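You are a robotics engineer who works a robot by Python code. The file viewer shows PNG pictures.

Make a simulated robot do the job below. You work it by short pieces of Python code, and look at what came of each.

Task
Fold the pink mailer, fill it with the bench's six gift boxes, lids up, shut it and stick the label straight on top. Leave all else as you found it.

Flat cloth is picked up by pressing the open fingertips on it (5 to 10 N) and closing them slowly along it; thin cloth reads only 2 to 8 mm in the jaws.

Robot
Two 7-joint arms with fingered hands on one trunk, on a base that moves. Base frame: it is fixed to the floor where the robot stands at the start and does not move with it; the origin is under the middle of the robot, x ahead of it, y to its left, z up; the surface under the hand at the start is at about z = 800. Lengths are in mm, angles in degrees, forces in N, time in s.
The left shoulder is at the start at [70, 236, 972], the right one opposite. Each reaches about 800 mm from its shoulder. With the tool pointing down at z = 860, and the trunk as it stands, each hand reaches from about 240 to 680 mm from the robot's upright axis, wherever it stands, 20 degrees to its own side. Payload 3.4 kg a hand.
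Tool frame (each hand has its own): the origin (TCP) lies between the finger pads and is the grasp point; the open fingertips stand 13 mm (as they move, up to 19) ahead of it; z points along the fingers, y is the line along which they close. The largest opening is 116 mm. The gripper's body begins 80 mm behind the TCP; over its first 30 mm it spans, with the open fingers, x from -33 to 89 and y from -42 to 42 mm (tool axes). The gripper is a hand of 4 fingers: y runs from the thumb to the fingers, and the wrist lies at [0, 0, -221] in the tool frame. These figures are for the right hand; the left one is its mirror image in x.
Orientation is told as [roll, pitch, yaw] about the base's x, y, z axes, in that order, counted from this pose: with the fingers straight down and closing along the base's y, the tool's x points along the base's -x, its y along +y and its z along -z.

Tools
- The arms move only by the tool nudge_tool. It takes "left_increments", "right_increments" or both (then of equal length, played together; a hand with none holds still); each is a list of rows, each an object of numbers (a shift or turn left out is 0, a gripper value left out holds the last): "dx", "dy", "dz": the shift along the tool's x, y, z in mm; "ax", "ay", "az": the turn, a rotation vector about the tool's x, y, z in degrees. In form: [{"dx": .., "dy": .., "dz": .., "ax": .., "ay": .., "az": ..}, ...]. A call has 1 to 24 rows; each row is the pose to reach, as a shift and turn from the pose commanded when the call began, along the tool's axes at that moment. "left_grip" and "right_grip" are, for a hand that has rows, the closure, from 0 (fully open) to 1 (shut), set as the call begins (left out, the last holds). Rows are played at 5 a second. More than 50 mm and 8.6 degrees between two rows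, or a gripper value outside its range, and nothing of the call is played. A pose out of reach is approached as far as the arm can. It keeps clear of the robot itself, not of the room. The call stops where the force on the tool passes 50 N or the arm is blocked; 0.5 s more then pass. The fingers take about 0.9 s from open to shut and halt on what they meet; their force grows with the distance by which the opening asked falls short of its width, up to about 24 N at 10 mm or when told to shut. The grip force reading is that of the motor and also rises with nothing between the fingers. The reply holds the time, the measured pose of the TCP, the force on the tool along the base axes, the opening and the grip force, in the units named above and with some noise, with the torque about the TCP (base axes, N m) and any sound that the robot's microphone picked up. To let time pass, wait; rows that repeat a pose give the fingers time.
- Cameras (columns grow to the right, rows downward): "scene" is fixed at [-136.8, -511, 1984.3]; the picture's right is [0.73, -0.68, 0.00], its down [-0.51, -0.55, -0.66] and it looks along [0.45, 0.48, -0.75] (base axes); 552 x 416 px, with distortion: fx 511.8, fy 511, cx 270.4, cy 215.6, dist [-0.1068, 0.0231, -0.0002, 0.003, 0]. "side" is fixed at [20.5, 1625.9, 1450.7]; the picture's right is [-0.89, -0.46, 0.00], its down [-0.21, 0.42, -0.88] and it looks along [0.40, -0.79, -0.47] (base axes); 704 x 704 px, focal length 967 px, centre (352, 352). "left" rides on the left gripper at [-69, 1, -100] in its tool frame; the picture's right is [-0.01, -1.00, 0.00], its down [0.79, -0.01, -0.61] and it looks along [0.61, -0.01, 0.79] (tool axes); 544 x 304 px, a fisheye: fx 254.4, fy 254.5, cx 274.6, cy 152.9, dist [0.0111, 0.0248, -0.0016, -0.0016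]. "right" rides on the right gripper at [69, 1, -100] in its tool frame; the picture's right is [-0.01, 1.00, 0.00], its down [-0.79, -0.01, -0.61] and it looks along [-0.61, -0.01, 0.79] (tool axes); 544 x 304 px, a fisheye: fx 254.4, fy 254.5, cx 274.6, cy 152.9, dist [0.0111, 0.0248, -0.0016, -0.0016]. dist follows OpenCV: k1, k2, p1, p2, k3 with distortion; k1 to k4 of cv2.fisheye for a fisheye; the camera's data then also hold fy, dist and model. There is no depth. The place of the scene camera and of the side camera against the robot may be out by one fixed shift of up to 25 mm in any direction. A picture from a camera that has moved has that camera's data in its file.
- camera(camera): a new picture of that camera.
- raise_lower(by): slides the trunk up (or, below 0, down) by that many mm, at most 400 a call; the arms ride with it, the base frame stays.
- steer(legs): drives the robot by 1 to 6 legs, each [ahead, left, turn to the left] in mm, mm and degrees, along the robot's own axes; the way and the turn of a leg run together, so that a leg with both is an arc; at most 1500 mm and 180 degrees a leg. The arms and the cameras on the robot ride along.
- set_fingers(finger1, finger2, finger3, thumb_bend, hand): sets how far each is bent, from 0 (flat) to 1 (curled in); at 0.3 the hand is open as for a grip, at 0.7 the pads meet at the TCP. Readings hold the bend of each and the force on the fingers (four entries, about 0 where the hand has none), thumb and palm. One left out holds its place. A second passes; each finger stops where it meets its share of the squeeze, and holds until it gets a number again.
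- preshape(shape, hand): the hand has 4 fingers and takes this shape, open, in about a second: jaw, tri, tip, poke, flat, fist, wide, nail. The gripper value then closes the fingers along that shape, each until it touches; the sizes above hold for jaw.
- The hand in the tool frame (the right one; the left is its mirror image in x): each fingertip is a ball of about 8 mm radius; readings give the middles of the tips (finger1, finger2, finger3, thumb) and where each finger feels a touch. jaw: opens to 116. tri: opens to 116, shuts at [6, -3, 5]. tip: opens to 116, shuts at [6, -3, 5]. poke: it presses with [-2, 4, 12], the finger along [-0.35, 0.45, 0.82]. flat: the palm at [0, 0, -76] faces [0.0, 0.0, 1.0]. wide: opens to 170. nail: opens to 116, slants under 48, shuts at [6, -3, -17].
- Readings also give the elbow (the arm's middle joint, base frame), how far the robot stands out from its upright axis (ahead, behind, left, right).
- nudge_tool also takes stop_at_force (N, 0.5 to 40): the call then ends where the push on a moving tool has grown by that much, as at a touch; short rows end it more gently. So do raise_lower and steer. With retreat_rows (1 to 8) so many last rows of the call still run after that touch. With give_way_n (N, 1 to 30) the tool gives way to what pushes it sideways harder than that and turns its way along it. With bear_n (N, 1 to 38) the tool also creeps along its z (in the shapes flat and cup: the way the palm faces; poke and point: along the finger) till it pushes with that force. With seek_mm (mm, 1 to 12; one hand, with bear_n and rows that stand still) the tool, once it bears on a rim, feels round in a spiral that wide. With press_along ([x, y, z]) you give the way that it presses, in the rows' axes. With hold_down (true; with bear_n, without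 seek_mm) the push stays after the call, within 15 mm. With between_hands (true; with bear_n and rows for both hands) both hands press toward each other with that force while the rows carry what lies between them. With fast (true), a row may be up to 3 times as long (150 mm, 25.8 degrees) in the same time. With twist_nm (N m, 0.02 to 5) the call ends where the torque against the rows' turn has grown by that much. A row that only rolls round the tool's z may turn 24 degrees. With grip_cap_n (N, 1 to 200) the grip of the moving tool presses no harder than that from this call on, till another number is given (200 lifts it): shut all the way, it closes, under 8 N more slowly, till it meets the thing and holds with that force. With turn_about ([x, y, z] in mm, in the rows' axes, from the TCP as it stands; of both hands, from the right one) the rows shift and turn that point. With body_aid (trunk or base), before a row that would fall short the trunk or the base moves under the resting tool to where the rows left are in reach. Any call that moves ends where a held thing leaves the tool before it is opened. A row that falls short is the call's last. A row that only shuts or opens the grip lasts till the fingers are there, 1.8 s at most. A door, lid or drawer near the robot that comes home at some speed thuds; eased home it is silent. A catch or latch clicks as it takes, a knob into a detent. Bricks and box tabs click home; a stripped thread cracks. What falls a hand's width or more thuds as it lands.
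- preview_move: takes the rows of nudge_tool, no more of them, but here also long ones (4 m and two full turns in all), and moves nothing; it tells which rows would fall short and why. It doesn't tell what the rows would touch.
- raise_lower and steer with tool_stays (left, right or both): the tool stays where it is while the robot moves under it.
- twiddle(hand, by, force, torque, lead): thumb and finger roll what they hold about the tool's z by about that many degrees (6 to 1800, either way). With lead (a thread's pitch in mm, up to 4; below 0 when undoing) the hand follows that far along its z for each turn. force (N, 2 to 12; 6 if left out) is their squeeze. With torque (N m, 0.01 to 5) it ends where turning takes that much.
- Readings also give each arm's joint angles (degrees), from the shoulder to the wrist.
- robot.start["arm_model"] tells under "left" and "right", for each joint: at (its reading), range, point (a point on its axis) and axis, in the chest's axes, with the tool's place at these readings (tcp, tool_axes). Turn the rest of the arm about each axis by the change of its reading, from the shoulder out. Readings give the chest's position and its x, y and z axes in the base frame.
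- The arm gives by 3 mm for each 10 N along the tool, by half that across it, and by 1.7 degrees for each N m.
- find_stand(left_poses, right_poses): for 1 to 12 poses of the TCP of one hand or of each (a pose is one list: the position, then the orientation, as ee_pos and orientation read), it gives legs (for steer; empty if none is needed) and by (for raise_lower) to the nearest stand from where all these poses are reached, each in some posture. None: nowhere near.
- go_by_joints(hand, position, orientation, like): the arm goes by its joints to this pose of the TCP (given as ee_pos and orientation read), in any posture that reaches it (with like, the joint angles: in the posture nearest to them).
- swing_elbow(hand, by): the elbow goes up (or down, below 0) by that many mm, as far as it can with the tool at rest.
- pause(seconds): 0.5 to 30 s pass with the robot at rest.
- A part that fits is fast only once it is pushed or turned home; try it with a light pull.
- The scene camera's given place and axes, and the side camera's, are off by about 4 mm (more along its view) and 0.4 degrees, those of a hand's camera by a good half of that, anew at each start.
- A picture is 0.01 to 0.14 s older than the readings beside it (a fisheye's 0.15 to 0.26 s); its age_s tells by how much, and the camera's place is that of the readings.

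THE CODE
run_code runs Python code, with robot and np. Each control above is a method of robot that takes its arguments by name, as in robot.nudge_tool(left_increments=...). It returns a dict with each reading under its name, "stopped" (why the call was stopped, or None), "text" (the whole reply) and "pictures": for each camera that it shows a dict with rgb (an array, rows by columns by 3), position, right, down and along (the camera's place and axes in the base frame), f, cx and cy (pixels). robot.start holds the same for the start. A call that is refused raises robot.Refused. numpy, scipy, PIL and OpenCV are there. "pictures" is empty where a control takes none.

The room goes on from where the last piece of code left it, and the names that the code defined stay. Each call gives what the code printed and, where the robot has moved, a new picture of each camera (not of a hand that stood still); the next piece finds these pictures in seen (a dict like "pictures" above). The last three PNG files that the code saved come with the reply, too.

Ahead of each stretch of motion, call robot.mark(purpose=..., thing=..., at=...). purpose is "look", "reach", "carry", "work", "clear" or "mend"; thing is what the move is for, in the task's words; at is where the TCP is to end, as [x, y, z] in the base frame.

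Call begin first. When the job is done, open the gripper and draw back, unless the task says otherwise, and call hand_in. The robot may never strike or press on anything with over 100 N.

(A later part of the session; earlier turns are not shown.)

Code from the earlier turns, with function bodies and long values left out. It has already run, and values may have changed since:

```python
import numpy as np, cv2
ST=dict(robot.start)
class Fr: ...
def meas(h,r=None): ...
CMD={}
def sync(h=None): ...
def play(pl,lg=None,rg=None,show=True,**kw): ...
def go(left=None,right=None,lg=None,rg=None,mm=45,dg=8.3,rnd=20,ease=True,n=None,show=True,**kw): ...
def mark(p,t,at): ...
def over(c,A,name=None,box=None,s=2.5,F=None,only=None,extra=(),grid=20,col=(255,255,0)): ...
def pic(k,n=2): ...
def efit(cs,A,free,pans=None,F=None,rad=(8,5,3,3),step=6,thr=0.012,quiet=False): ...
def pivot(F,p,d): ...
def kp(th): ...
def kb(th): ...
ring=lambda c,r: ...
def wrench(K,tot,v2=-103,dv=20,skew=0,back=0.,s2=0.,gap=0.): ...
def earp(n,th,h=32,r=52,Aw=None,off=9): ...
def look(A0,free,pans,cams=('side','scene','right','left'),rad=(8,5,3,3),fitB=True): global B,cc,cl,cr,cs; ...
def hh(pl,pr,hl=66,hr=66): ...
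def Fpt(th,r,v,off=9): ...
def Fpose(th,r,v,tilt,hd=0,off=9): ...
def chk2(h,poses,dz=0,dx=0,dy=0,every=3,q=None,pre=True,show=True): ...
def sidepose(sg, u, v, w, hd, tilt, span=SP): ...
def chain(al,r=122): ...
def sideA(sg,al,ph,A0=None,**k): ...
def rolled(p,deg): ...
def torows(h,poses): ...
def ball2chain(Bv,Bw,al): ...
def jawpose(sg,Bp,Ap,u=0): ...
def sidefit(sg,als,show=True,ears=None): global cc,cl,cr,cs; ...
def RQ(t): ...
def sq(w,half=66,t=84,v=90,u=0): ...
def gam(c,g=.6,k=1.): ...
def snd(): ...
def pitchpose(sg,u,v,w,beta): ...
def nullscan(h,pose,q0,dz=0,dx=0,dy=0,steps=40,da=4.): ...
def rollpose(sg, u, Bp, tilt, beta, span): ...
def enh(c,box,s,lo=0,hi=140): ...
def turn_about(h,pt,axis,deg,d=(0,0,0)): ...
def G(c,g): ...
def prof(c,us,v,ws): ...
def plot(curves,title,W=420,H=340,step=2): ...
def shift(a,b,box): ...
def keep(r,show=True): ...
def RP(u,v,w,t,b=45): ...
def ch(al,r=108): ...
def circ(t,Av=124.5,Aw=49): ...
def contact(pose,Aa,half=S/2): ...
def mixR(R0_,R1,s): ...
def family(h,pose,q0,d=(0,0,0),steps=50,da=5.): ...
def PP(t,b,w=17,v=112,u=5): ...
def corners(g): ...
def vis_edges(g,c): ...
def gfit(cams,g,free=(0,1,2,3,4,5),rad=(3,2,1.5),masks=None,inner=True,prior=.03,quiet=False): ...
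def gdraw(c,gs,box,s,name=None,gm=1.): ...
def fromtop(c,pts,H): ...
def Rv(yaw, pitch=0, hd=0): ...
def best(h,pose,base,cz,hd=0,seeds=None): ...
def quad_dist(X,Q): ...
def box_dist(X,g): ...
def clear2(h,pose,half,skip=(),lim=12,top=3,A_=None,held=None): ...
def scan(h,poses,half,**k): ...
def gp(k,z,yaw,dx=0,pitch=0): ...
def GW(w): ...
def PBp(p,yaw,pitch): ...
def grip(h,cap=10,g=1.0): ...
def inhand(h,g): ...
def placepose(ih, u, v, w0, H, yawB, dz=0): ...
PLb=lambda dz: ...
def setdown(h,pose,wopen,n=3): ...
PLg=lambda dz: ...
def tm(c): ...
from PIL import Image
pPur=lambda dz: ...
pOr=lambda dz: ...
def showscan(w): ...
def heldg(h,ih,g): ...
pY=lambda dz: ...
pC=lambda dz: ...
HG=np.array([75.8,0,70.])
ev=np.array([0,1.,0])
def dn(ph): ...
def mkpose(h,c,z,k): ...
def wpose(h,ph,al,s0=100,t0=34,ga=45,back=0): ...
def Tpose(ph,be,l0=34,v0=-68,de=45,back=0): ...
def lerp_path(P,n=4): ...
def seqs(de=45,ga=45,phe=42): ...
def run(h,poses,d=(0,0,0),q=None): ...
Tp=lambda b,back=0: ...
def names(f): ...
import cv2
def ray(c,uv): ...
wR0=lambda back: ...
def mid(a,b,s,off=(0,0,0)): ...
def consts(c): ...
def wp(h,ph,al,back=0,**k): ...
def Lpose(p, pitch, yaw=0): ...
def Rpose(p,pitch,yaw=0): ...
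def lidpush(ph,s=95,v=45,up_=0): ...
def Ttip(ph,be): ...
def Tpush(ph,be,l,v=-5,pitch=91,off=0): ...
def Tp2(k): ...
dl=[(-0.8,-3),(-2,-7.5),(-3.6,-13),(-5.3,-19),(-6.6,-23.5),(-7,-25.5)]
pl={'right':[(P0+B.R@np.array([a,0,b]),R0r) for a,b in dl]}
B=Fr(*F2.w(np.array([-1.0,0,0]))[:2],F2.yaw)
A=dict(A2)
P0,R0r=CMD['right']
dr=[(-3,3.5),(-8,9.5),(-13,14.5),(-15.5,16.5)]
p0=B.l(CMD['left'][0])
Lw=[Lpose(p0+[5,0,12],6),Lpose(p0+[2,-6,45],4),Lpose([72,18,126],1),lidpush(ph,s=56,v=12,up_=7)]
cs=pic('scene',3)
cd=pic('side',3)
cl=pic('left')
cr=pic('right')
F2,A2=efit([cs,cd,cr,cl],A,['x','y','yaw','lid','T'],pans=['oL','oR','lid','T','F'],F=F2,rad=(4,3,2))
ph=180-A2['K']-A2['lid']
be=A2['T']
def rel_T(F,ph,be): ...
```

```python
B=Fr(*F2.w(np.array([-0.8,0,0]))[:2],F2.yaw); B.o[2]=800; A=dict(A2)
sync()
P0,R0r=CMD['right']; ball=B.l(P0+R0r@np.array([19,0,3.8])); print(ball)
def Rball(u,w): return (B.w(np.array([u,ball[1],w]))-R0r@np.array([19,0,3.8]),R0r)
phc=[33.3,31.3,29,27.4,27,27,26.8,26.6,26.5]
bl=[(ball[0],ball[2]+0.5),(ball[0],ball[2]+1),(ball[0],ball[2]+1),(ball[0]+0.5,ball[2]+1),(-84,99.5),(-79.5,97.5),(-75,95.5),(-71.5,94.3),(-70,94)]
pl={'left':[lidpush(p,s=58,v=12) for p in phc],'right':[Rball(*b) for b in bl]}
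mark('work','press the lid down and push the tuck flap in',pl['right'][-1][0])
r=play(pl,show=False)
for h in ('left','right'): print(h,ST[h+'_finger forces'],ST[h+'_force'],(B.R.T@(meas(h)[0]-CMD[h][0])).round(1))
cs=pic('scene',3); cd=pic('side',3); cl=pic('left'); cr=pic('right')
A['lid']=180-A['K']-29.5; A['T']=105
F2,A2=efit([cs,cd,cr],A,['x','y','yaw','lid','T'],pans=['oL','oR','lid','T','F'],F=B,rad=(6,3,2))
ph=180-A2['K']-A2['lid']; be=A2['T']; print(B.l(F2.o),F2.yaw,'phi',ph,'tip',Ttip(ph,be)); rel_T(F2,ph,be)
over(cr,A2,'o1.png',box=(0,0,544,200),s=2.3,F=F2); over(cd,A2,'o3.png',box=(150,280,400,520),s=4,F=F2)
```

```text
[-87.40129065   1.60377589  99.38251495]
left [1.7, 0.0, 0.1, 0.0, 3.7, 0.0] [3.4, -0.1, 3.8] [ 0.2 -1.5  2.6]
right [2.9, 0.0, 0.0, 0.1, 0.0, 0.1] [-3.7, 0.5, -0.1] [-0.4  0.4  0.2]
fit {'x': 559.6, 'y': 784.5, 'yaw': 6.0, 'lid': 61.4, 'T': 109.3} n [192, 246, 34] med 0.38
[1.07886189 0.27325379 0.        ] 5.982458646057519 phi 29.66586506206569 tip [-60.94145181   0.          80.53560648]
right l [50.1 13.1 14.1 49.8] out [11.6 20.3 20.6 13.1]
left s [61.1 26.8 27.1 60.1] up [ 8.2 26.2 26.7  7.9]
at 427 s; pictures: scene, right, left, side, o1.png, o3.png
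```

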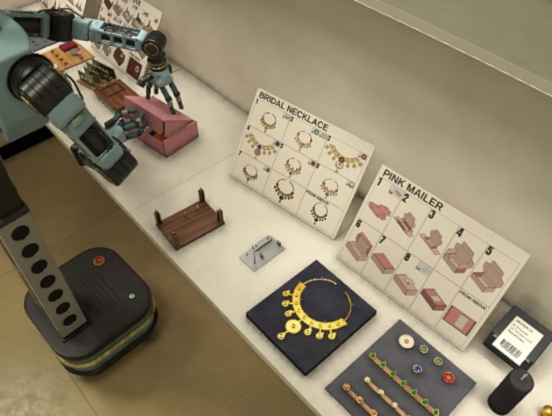

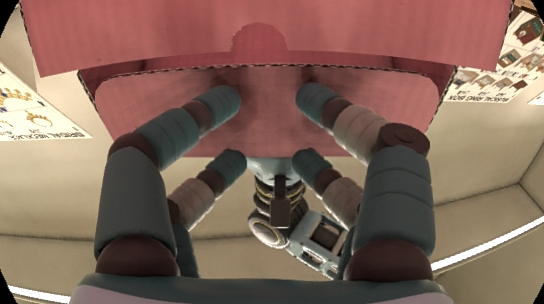

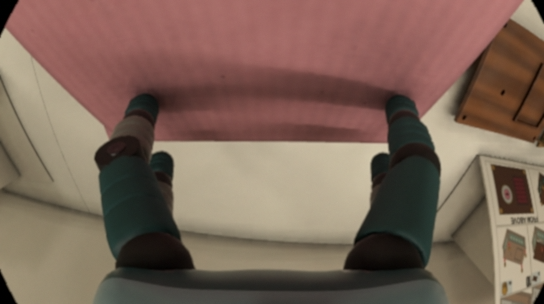

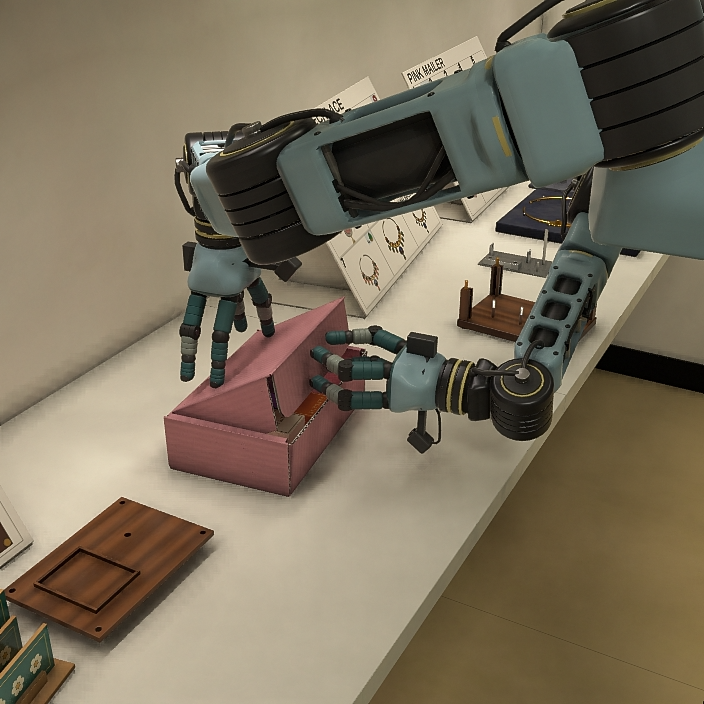

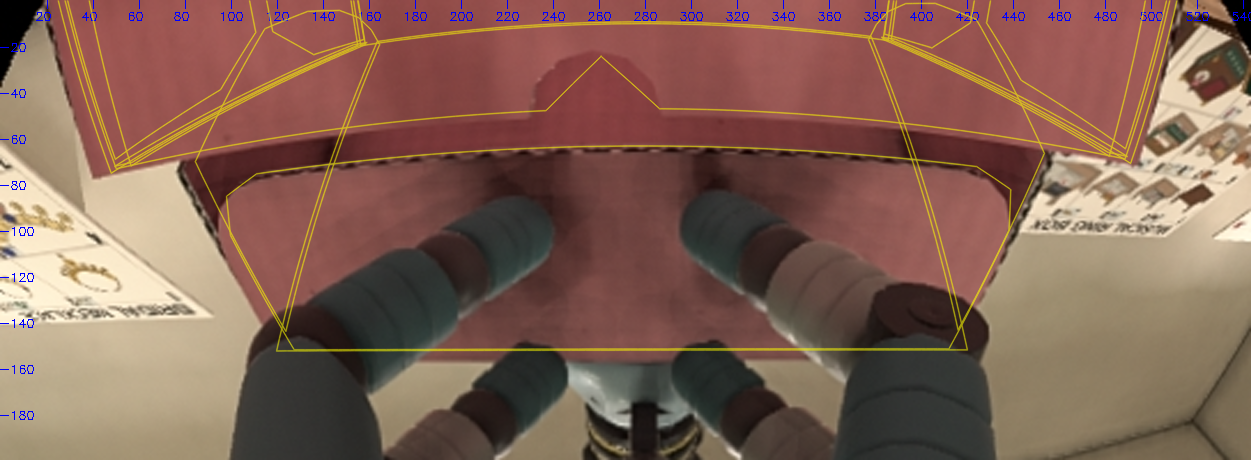

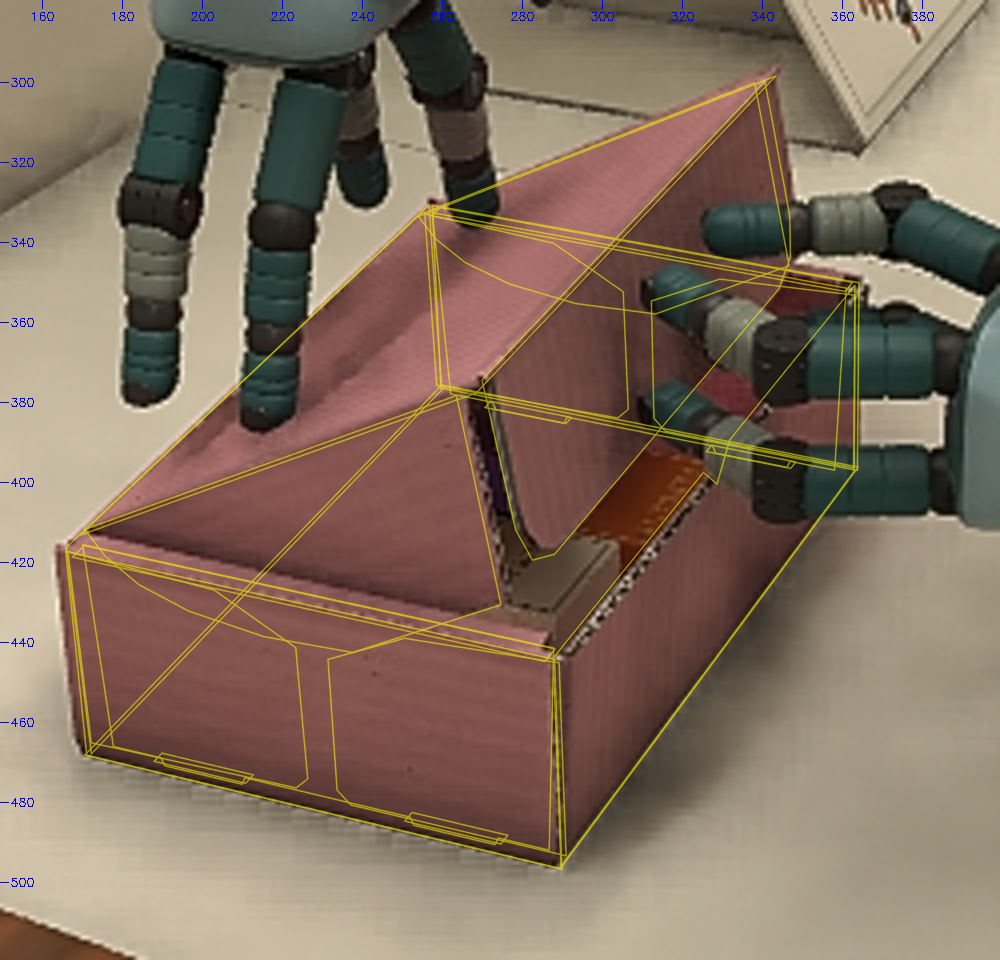

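```python
def lidpush2(ph,s=58,v=12,up_=0,pitch=0):
    d,n=dn(ph); c=HG+s*d-(9.25+up_)*n+v*ev; R=Lpose([0,0,0],pitch)[1]
    return (B.w(c)-R@np.array([-19,0,5.]),R)
phc=[25,22.5,20,17.5,15,13,11.5,10.5,10]
bl=[(-70,93.3),(-70,91.5),(-70.3,89),(-71,87),(-72.5,86),(-76,86),(-82,87),(-89,88),(-93,89)]
pl={'left':[lidpush2(p,pitch=q) for p,q in zip(phc,np.linspace(0.3,3,len(phc)))],'right':[Rball(*b) for b in bl]}
mark('work','lower the lid, tuck flap behind the front wall',pl['left'][-1][0])
r=play(pl,show=False)
for h in ('left','right'): print(h,ST[h+'_finger forces'],ST[h+'_force'],(B.R.T@(meas(h)[0]-CMD[h][0])).round(1))
cs=pic('scene',3); cd=pic('side',3); cl=pic('left'); cr=pic('right')
A=dict(A2); A['lid']=180-A['K']-14; A['T']=98
F2,A2=efit([cs,cd,cr],A,['x','y','yaw','lid'],pans=['oL','oR','lid','F'],F=B,rad=(6,3,2))
ph=180-A2['K']-A2['lid']; be=A2['T']; print(B.l(F2.o),F2.yaw,'phi',ph); rel_T(F2,ph,be)
over(cr,A2,'o1.png',box=(0,0,544,200),s=2.3,F=F2); over(cd,A2,'o3.png',box=(150,280,400,520),s=4,F=F2)
```

```text
left [3.1, 0.1, 0.1, 0.1, 4.4, 0.0] [2.2, -0.7, 7.6] [ 0.5 -1.4  2.9]
right [0.1, 0.0, 0.1, 0.0, 0.1, 0.0] [0.5, 0.0, -0.8] [ 0.6 -0.2  1.7]
fit {'x': 558.8, 'y': 784.3, 'yaw': 5.8, 'lid': 74.8} n [176, 181, 25] med 0.45
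[0.26616173 0.1359462  0.        ] 5.81042266156272 phi 16.332415974107292
right l [ 23.2 -13.5 -12.6  23. ] out [24.9 33.  33.2 25.7]
left s [59.8 22.9 23.1 59. ] up [ 6.3 17.9 17.9  5.4]
at 429 s; pictures: scene, right, left, side, o1.png, o3.png
```

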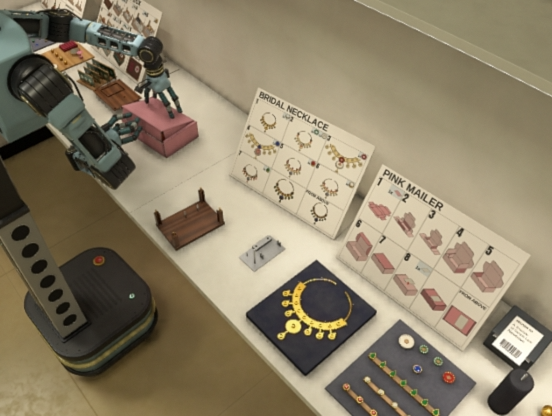

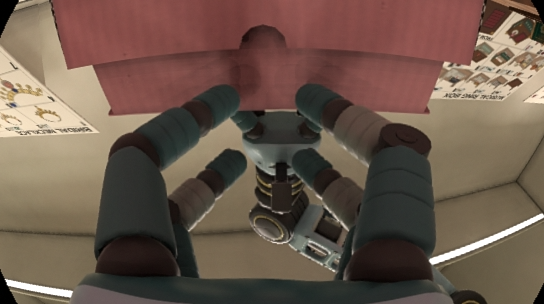

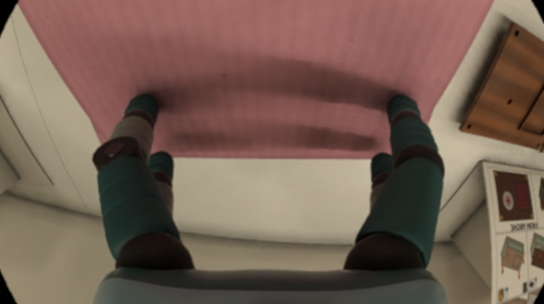

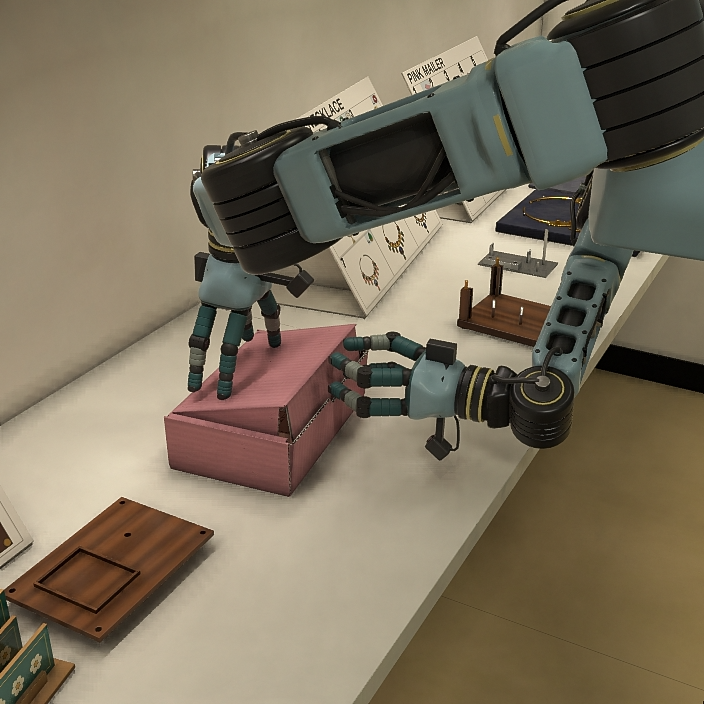

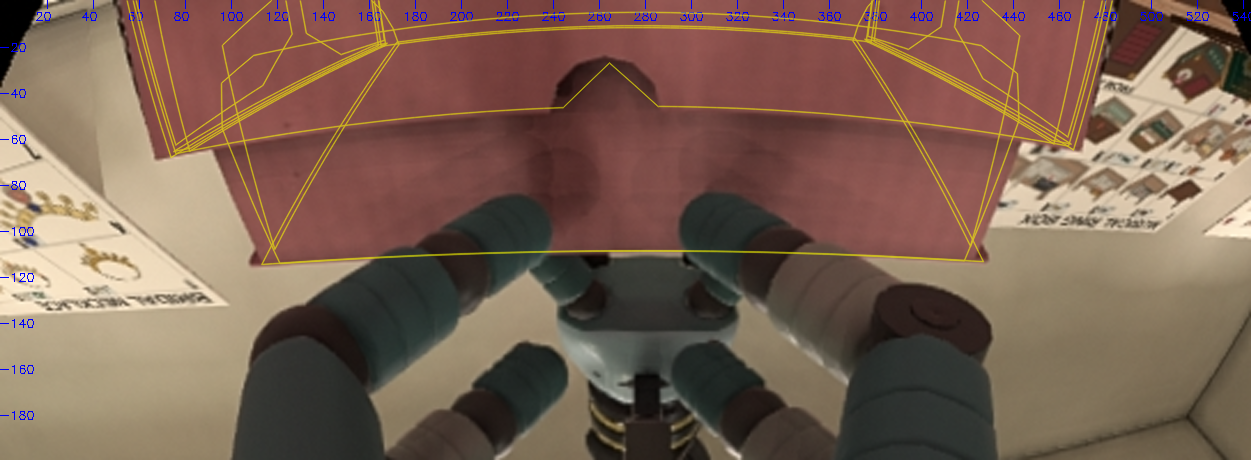

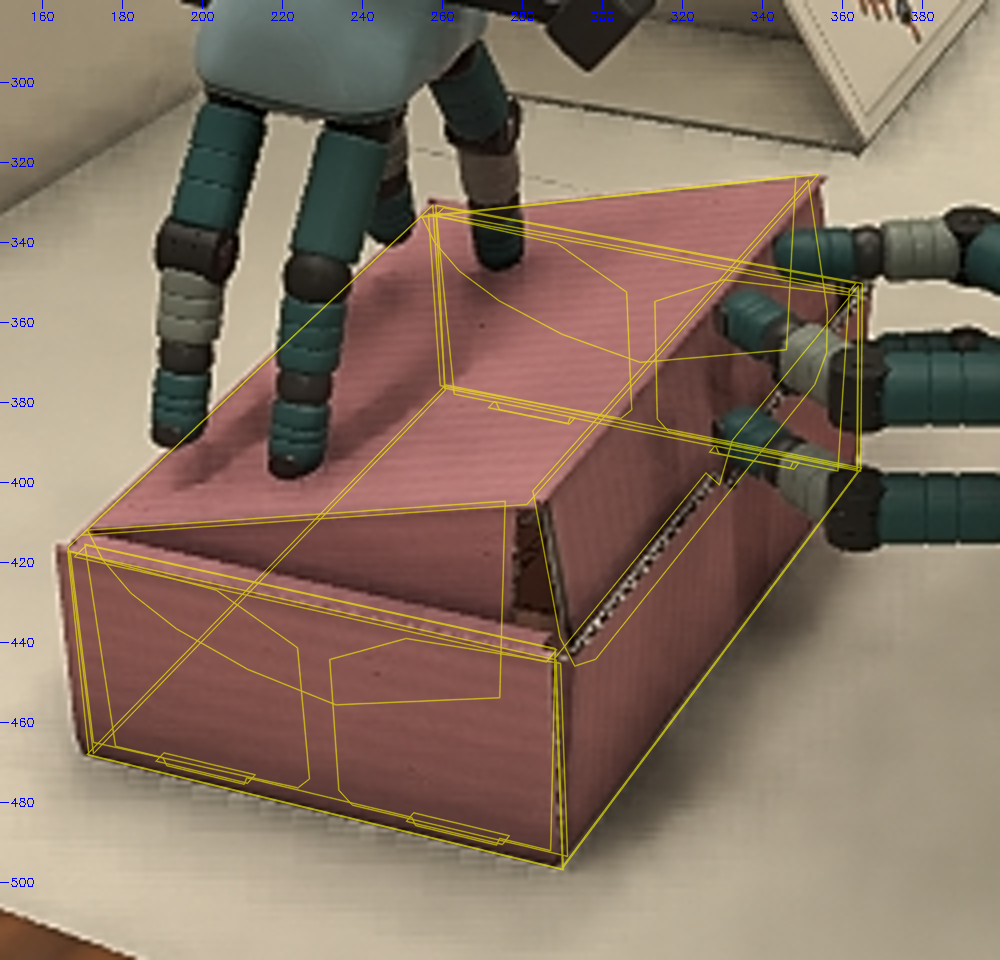

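```python
phc=[8.5,5.5,2.5,-0.5,-3.5,-6,-7.5]
pl={'left':[lidpush2(p,pitch=q) for p,q in zip(phc,np.linspace(3.5,8,len(phc)))]}
mark('work','press the lid shut',pl['left'][-1][0])
r=play(pl,show=False)
for h in ('left',): print(h,ST[h+'_finger forces'],ST[h+'_force'],(B.R.T@(meas(h)[0]-CMD[h][0])).round(1))
cs=pic('scene',3); cd=pic('side',3); cl=pic('left'); cr=pic('right')
A=dict(A2); A['lid']=180-A['K']-0; A['T']=88
F2,A2=efit([cs,cd,cr],A,['x','y','yaw','lid'],pans=['oL','oR','lid','F'],F=B,rad=(4,3,2))
ph=180-A2['K']-A2['lid']; be=A2['T']; print(B.l(F2.o),F2.yaw,'phi',ph); rel_T(F2,0,be)
over(cr,A2,'o1.png',box=(0,0,544,200),s=2.3,F=F2); Image.fromarray(cd['rgb'][280:520,150:400]).resize((1250,1200),Image.LANCZOS).save('o3.png')
```

```text
left [3.5, 0.0, 0.0, 0.0, 5.0, 0.0] [0.1, 1.1, 8.4] [-0.1 -3.   3.9]
fit {'x': 559.1, 'y': 784.5, 'yaw': 5.9, 'lid': 90.6} n [148, 150, 70] med 0.46
[0.54293795 0.32522648 0.        ] 5.872603965279243 phi 0.5361798894998344
right l [-20.5 -57.9 -57.  -20.8] out [23.5 27.4 27.8 24.3]
left s [59.8 21.2 21.6 59.4] up [ 6.4 10.2 10.2  5.4]
at 431 s; pictures: scene, left, side, o1.png, o3.png
```

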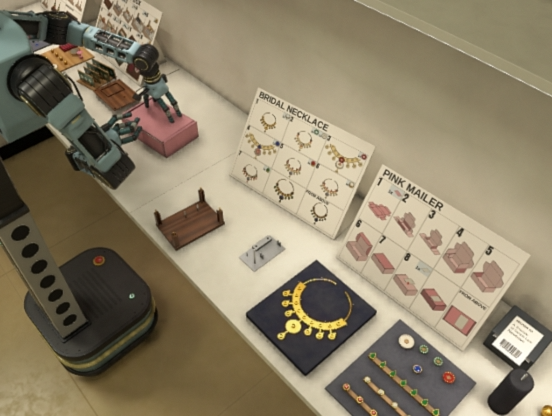

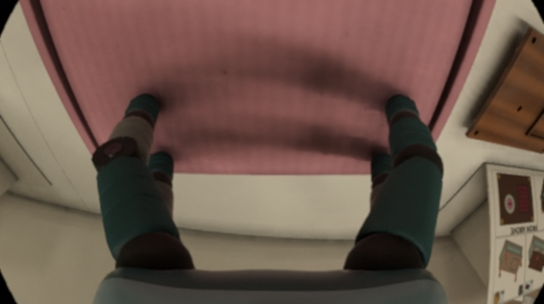

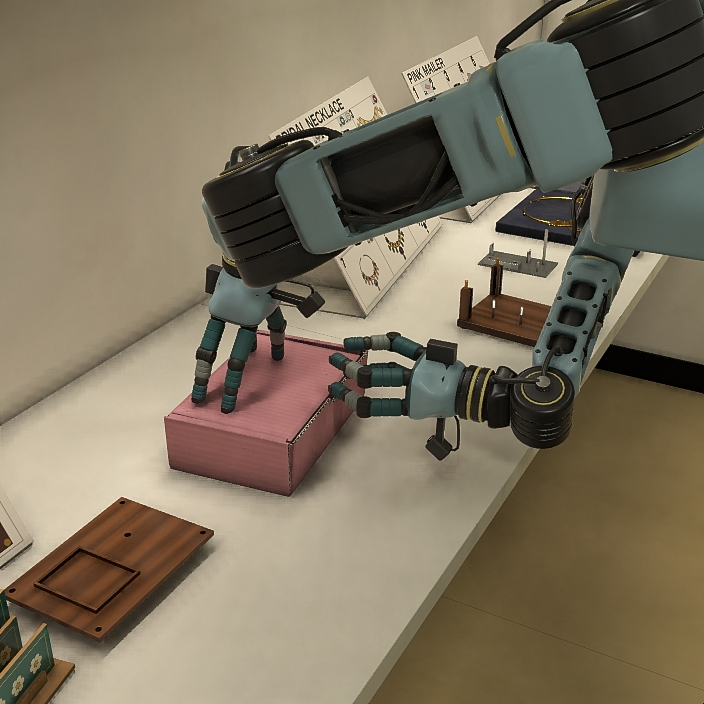

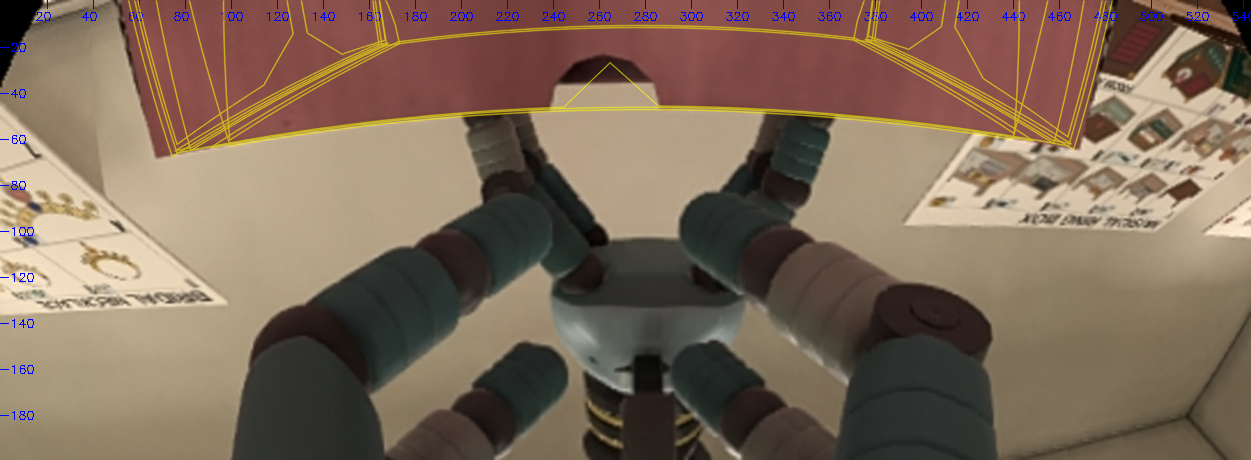

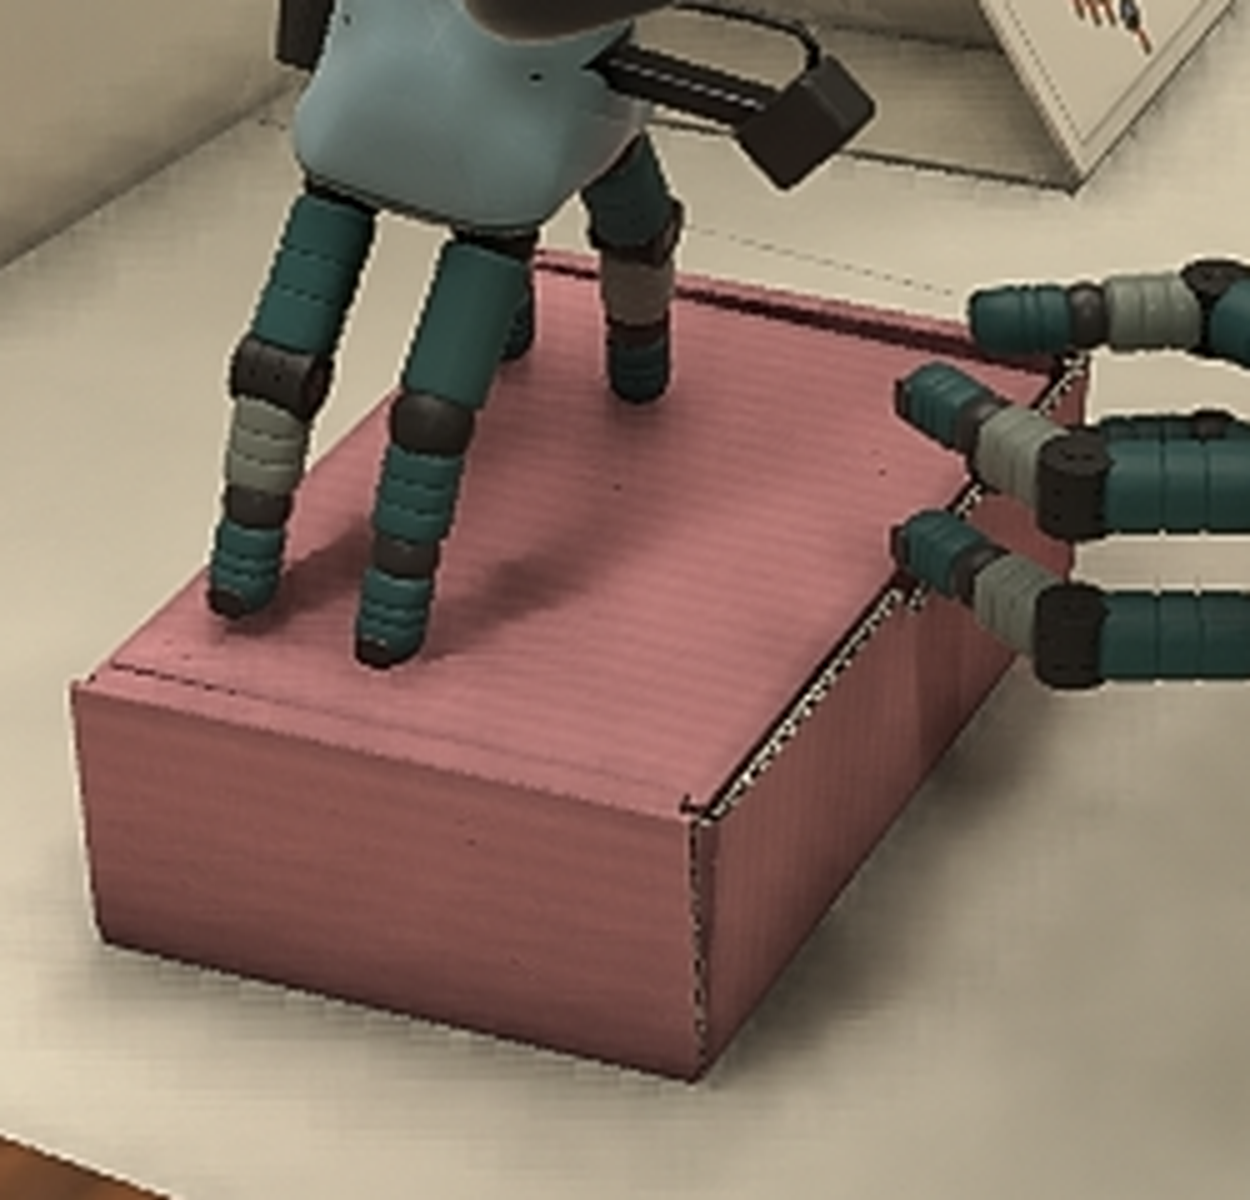

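```python
print(snd())
B=Fr(*F2.w(np.array([-0.4,0,0]))[:2],F2.yaw); B.o[2]=800; A=dict(A2)
P0,R0l=CMD['left']
Lw=[(P0+[0,0,20],R0l),(P0+B.R@np.array([-15,15,65]),R0l)]
mark('clear','lift the left hand off the shut lid',Lw[-1][0])
r=go(left=Lw,mm=16,show=False); sync()
cs=pic('scene',3); cd=pic('side',4); cl=pic('left'); cr=pic('right')
F2,A2=efit([cs,cd,cl],A,['x','y','yaw','lid'],pans=['oL','oR','lid','F'],F=B,rad=(4,3,2))
print(B.l(F2.o),F2.yaw,'phi',180-A2['K']-A2['lid'])
Image.fromarray(np.vstack([cr['rgb'],cl['rgb']])).resize((1088,1216),Image.LANCZOS).save('h.png')
Image.fromarray(cd['rgb'][280:520,150:400]).resize((1250,1200),Image.LANCZOS).save('o3.png')
```

```text
sounds: []
None
fit {'x': 559.5, 'y': 784.3, 'yaw': 5.9, 'lid': 91.9} n [176, 177, 67] med 0.27
[ 0.82398158 -0.30642212  0.        ] 5.858203959502076 phi -0.848877516417673
at 433 s; pictures: scene, left, side, h.png, o3.png
```

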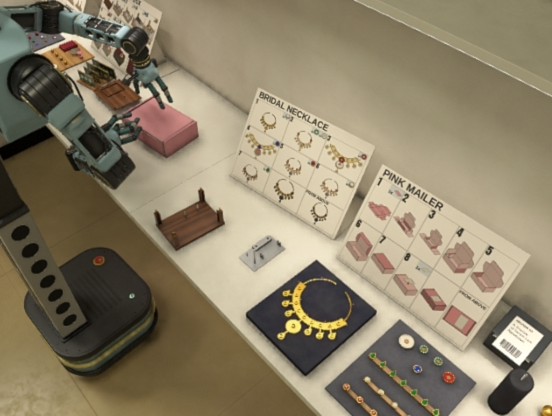

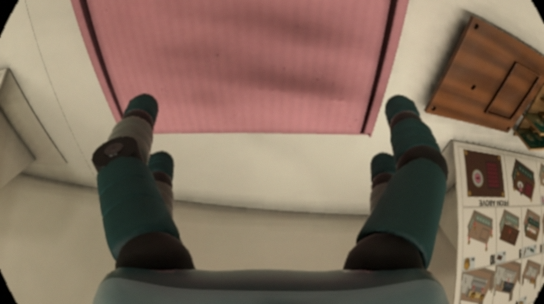

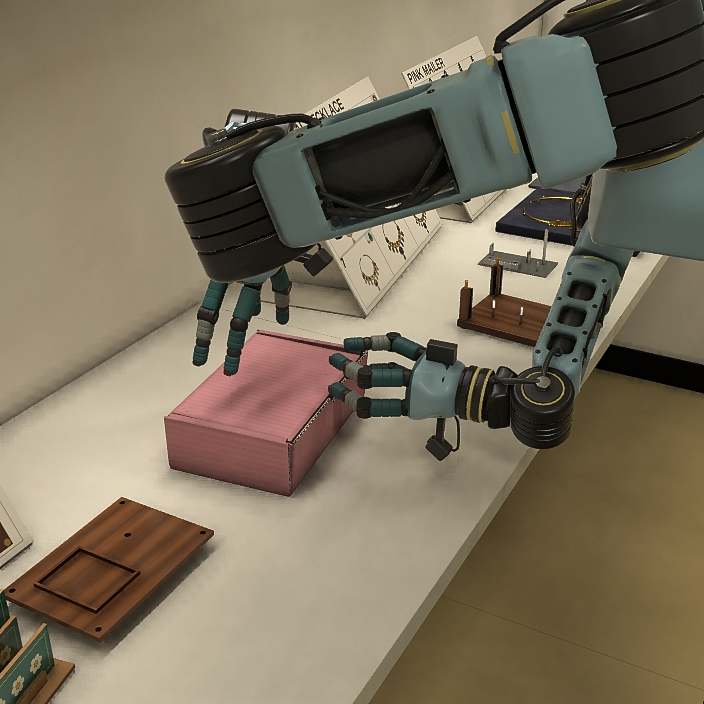

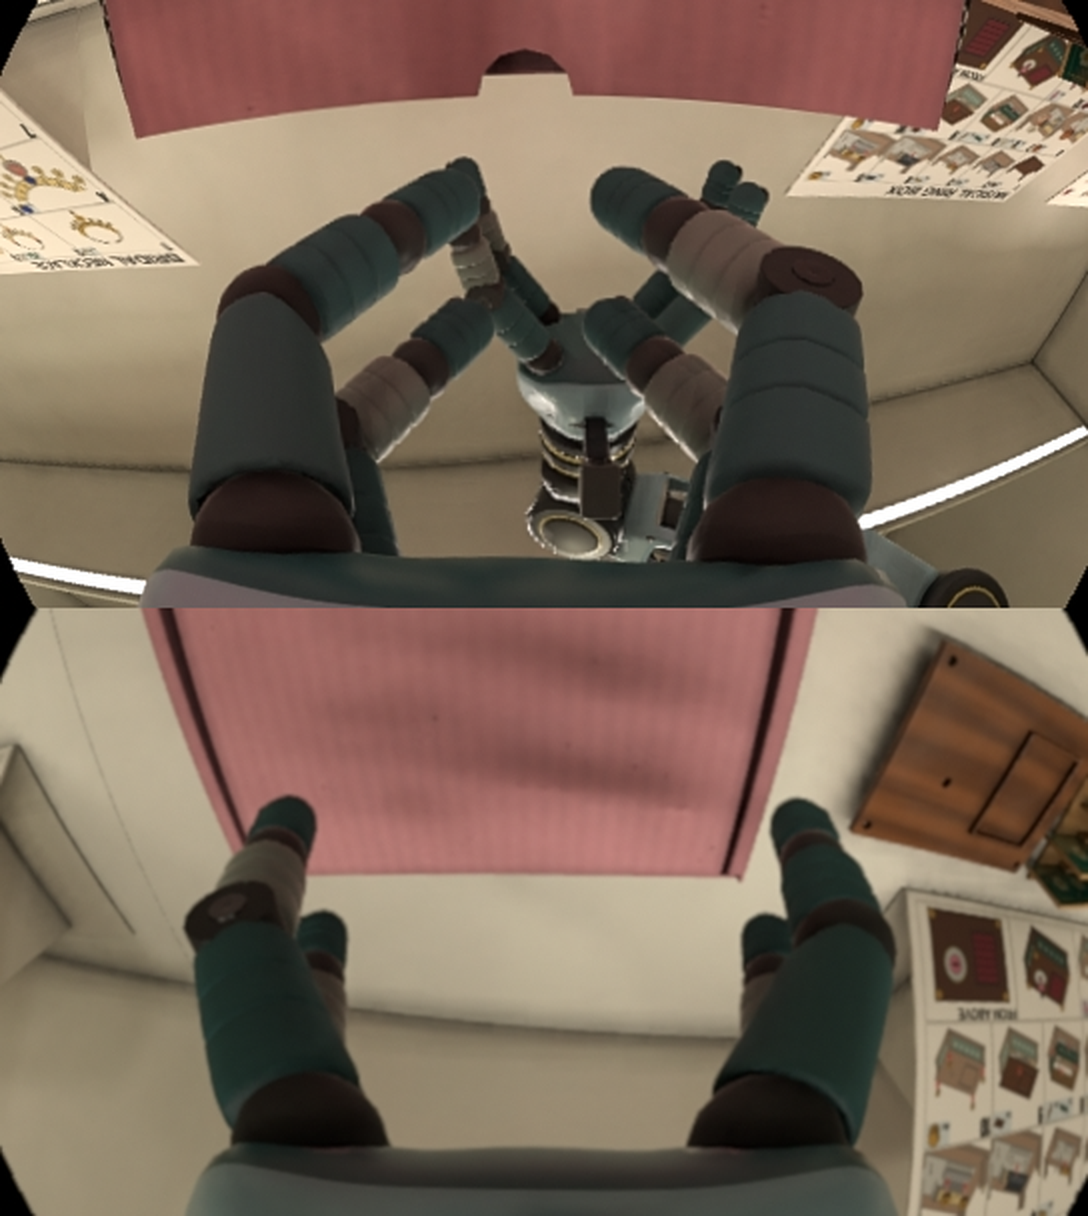

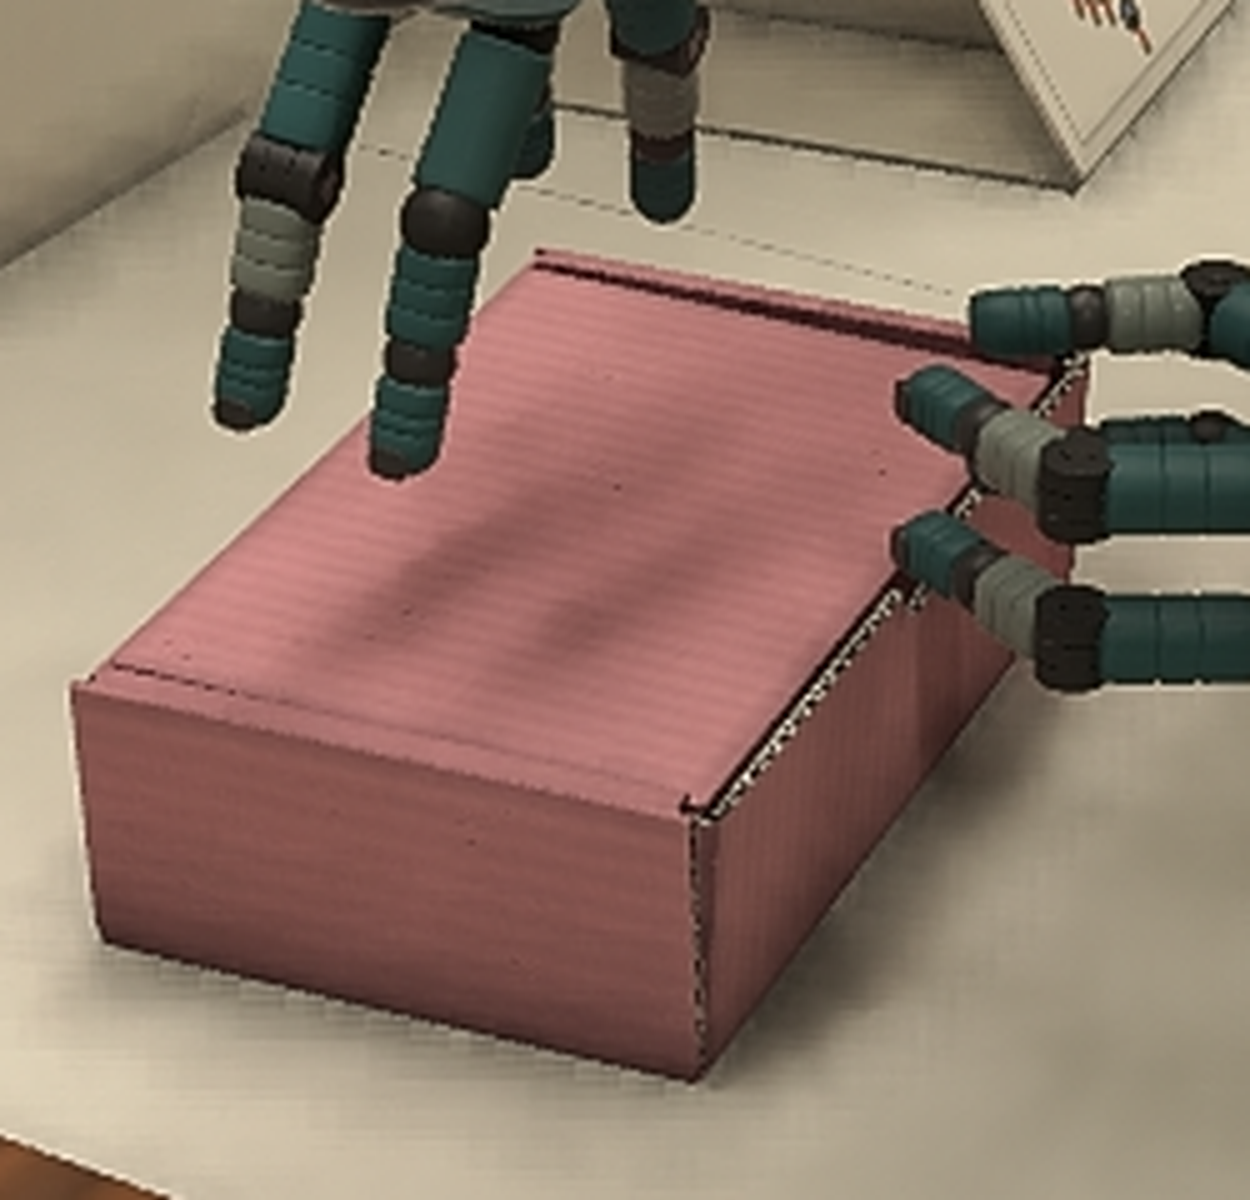

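```python
B=F2; A=dict(A2)
cs=pic('scene',12); cd=pic('side',8)
def crop(c,box,s,name,gm=1.0,grid=10):
    x0,y0,x1,y1=box; im=c['rgb'][y0:y1,x0:x1].astype(np.float32)
    im=(255*(im/255)**gm).clip(0,255).astype(np.uint8)
    im=cv2.resize(im,None,fx=s,fy=s,interpolation=cv2.INTER_CUBIC)
    for x in range((x0//grid+1)*grid,x1,grid): cv2.line(im,(int((x-x0+0.5)*s),0),(int((x-x0+0.5)*s),8),(0,0,255),1); cv2.putText(im,str(x),(int((x-x0+0.5)*s)-12,20),0,0.4,(0,0,255),1)
    for y in range((y0//grid+1)*grid,y1,grid): cv2.line(im,(0,int((y-y0+0.5)*s)),(8,int((y-y0+0.5)*s)),(0,0,255),1); cv2.putText(im,str(y),(10,int((y-y0+0.5)*s)+4),0,0.4,(0,0,255),1)
    Image.fromarray(im).save(name); return im
crop(cs,(460,290,552,416),9,'a.png',gm=0.7); crop(cs,(335,235,500,360),7,'b.png'); crop(cd,(470,60,620,190),8,'c.png',gm=0.8)
```

```text
at 433 s; pictures: a.png, b.png, c.png
```

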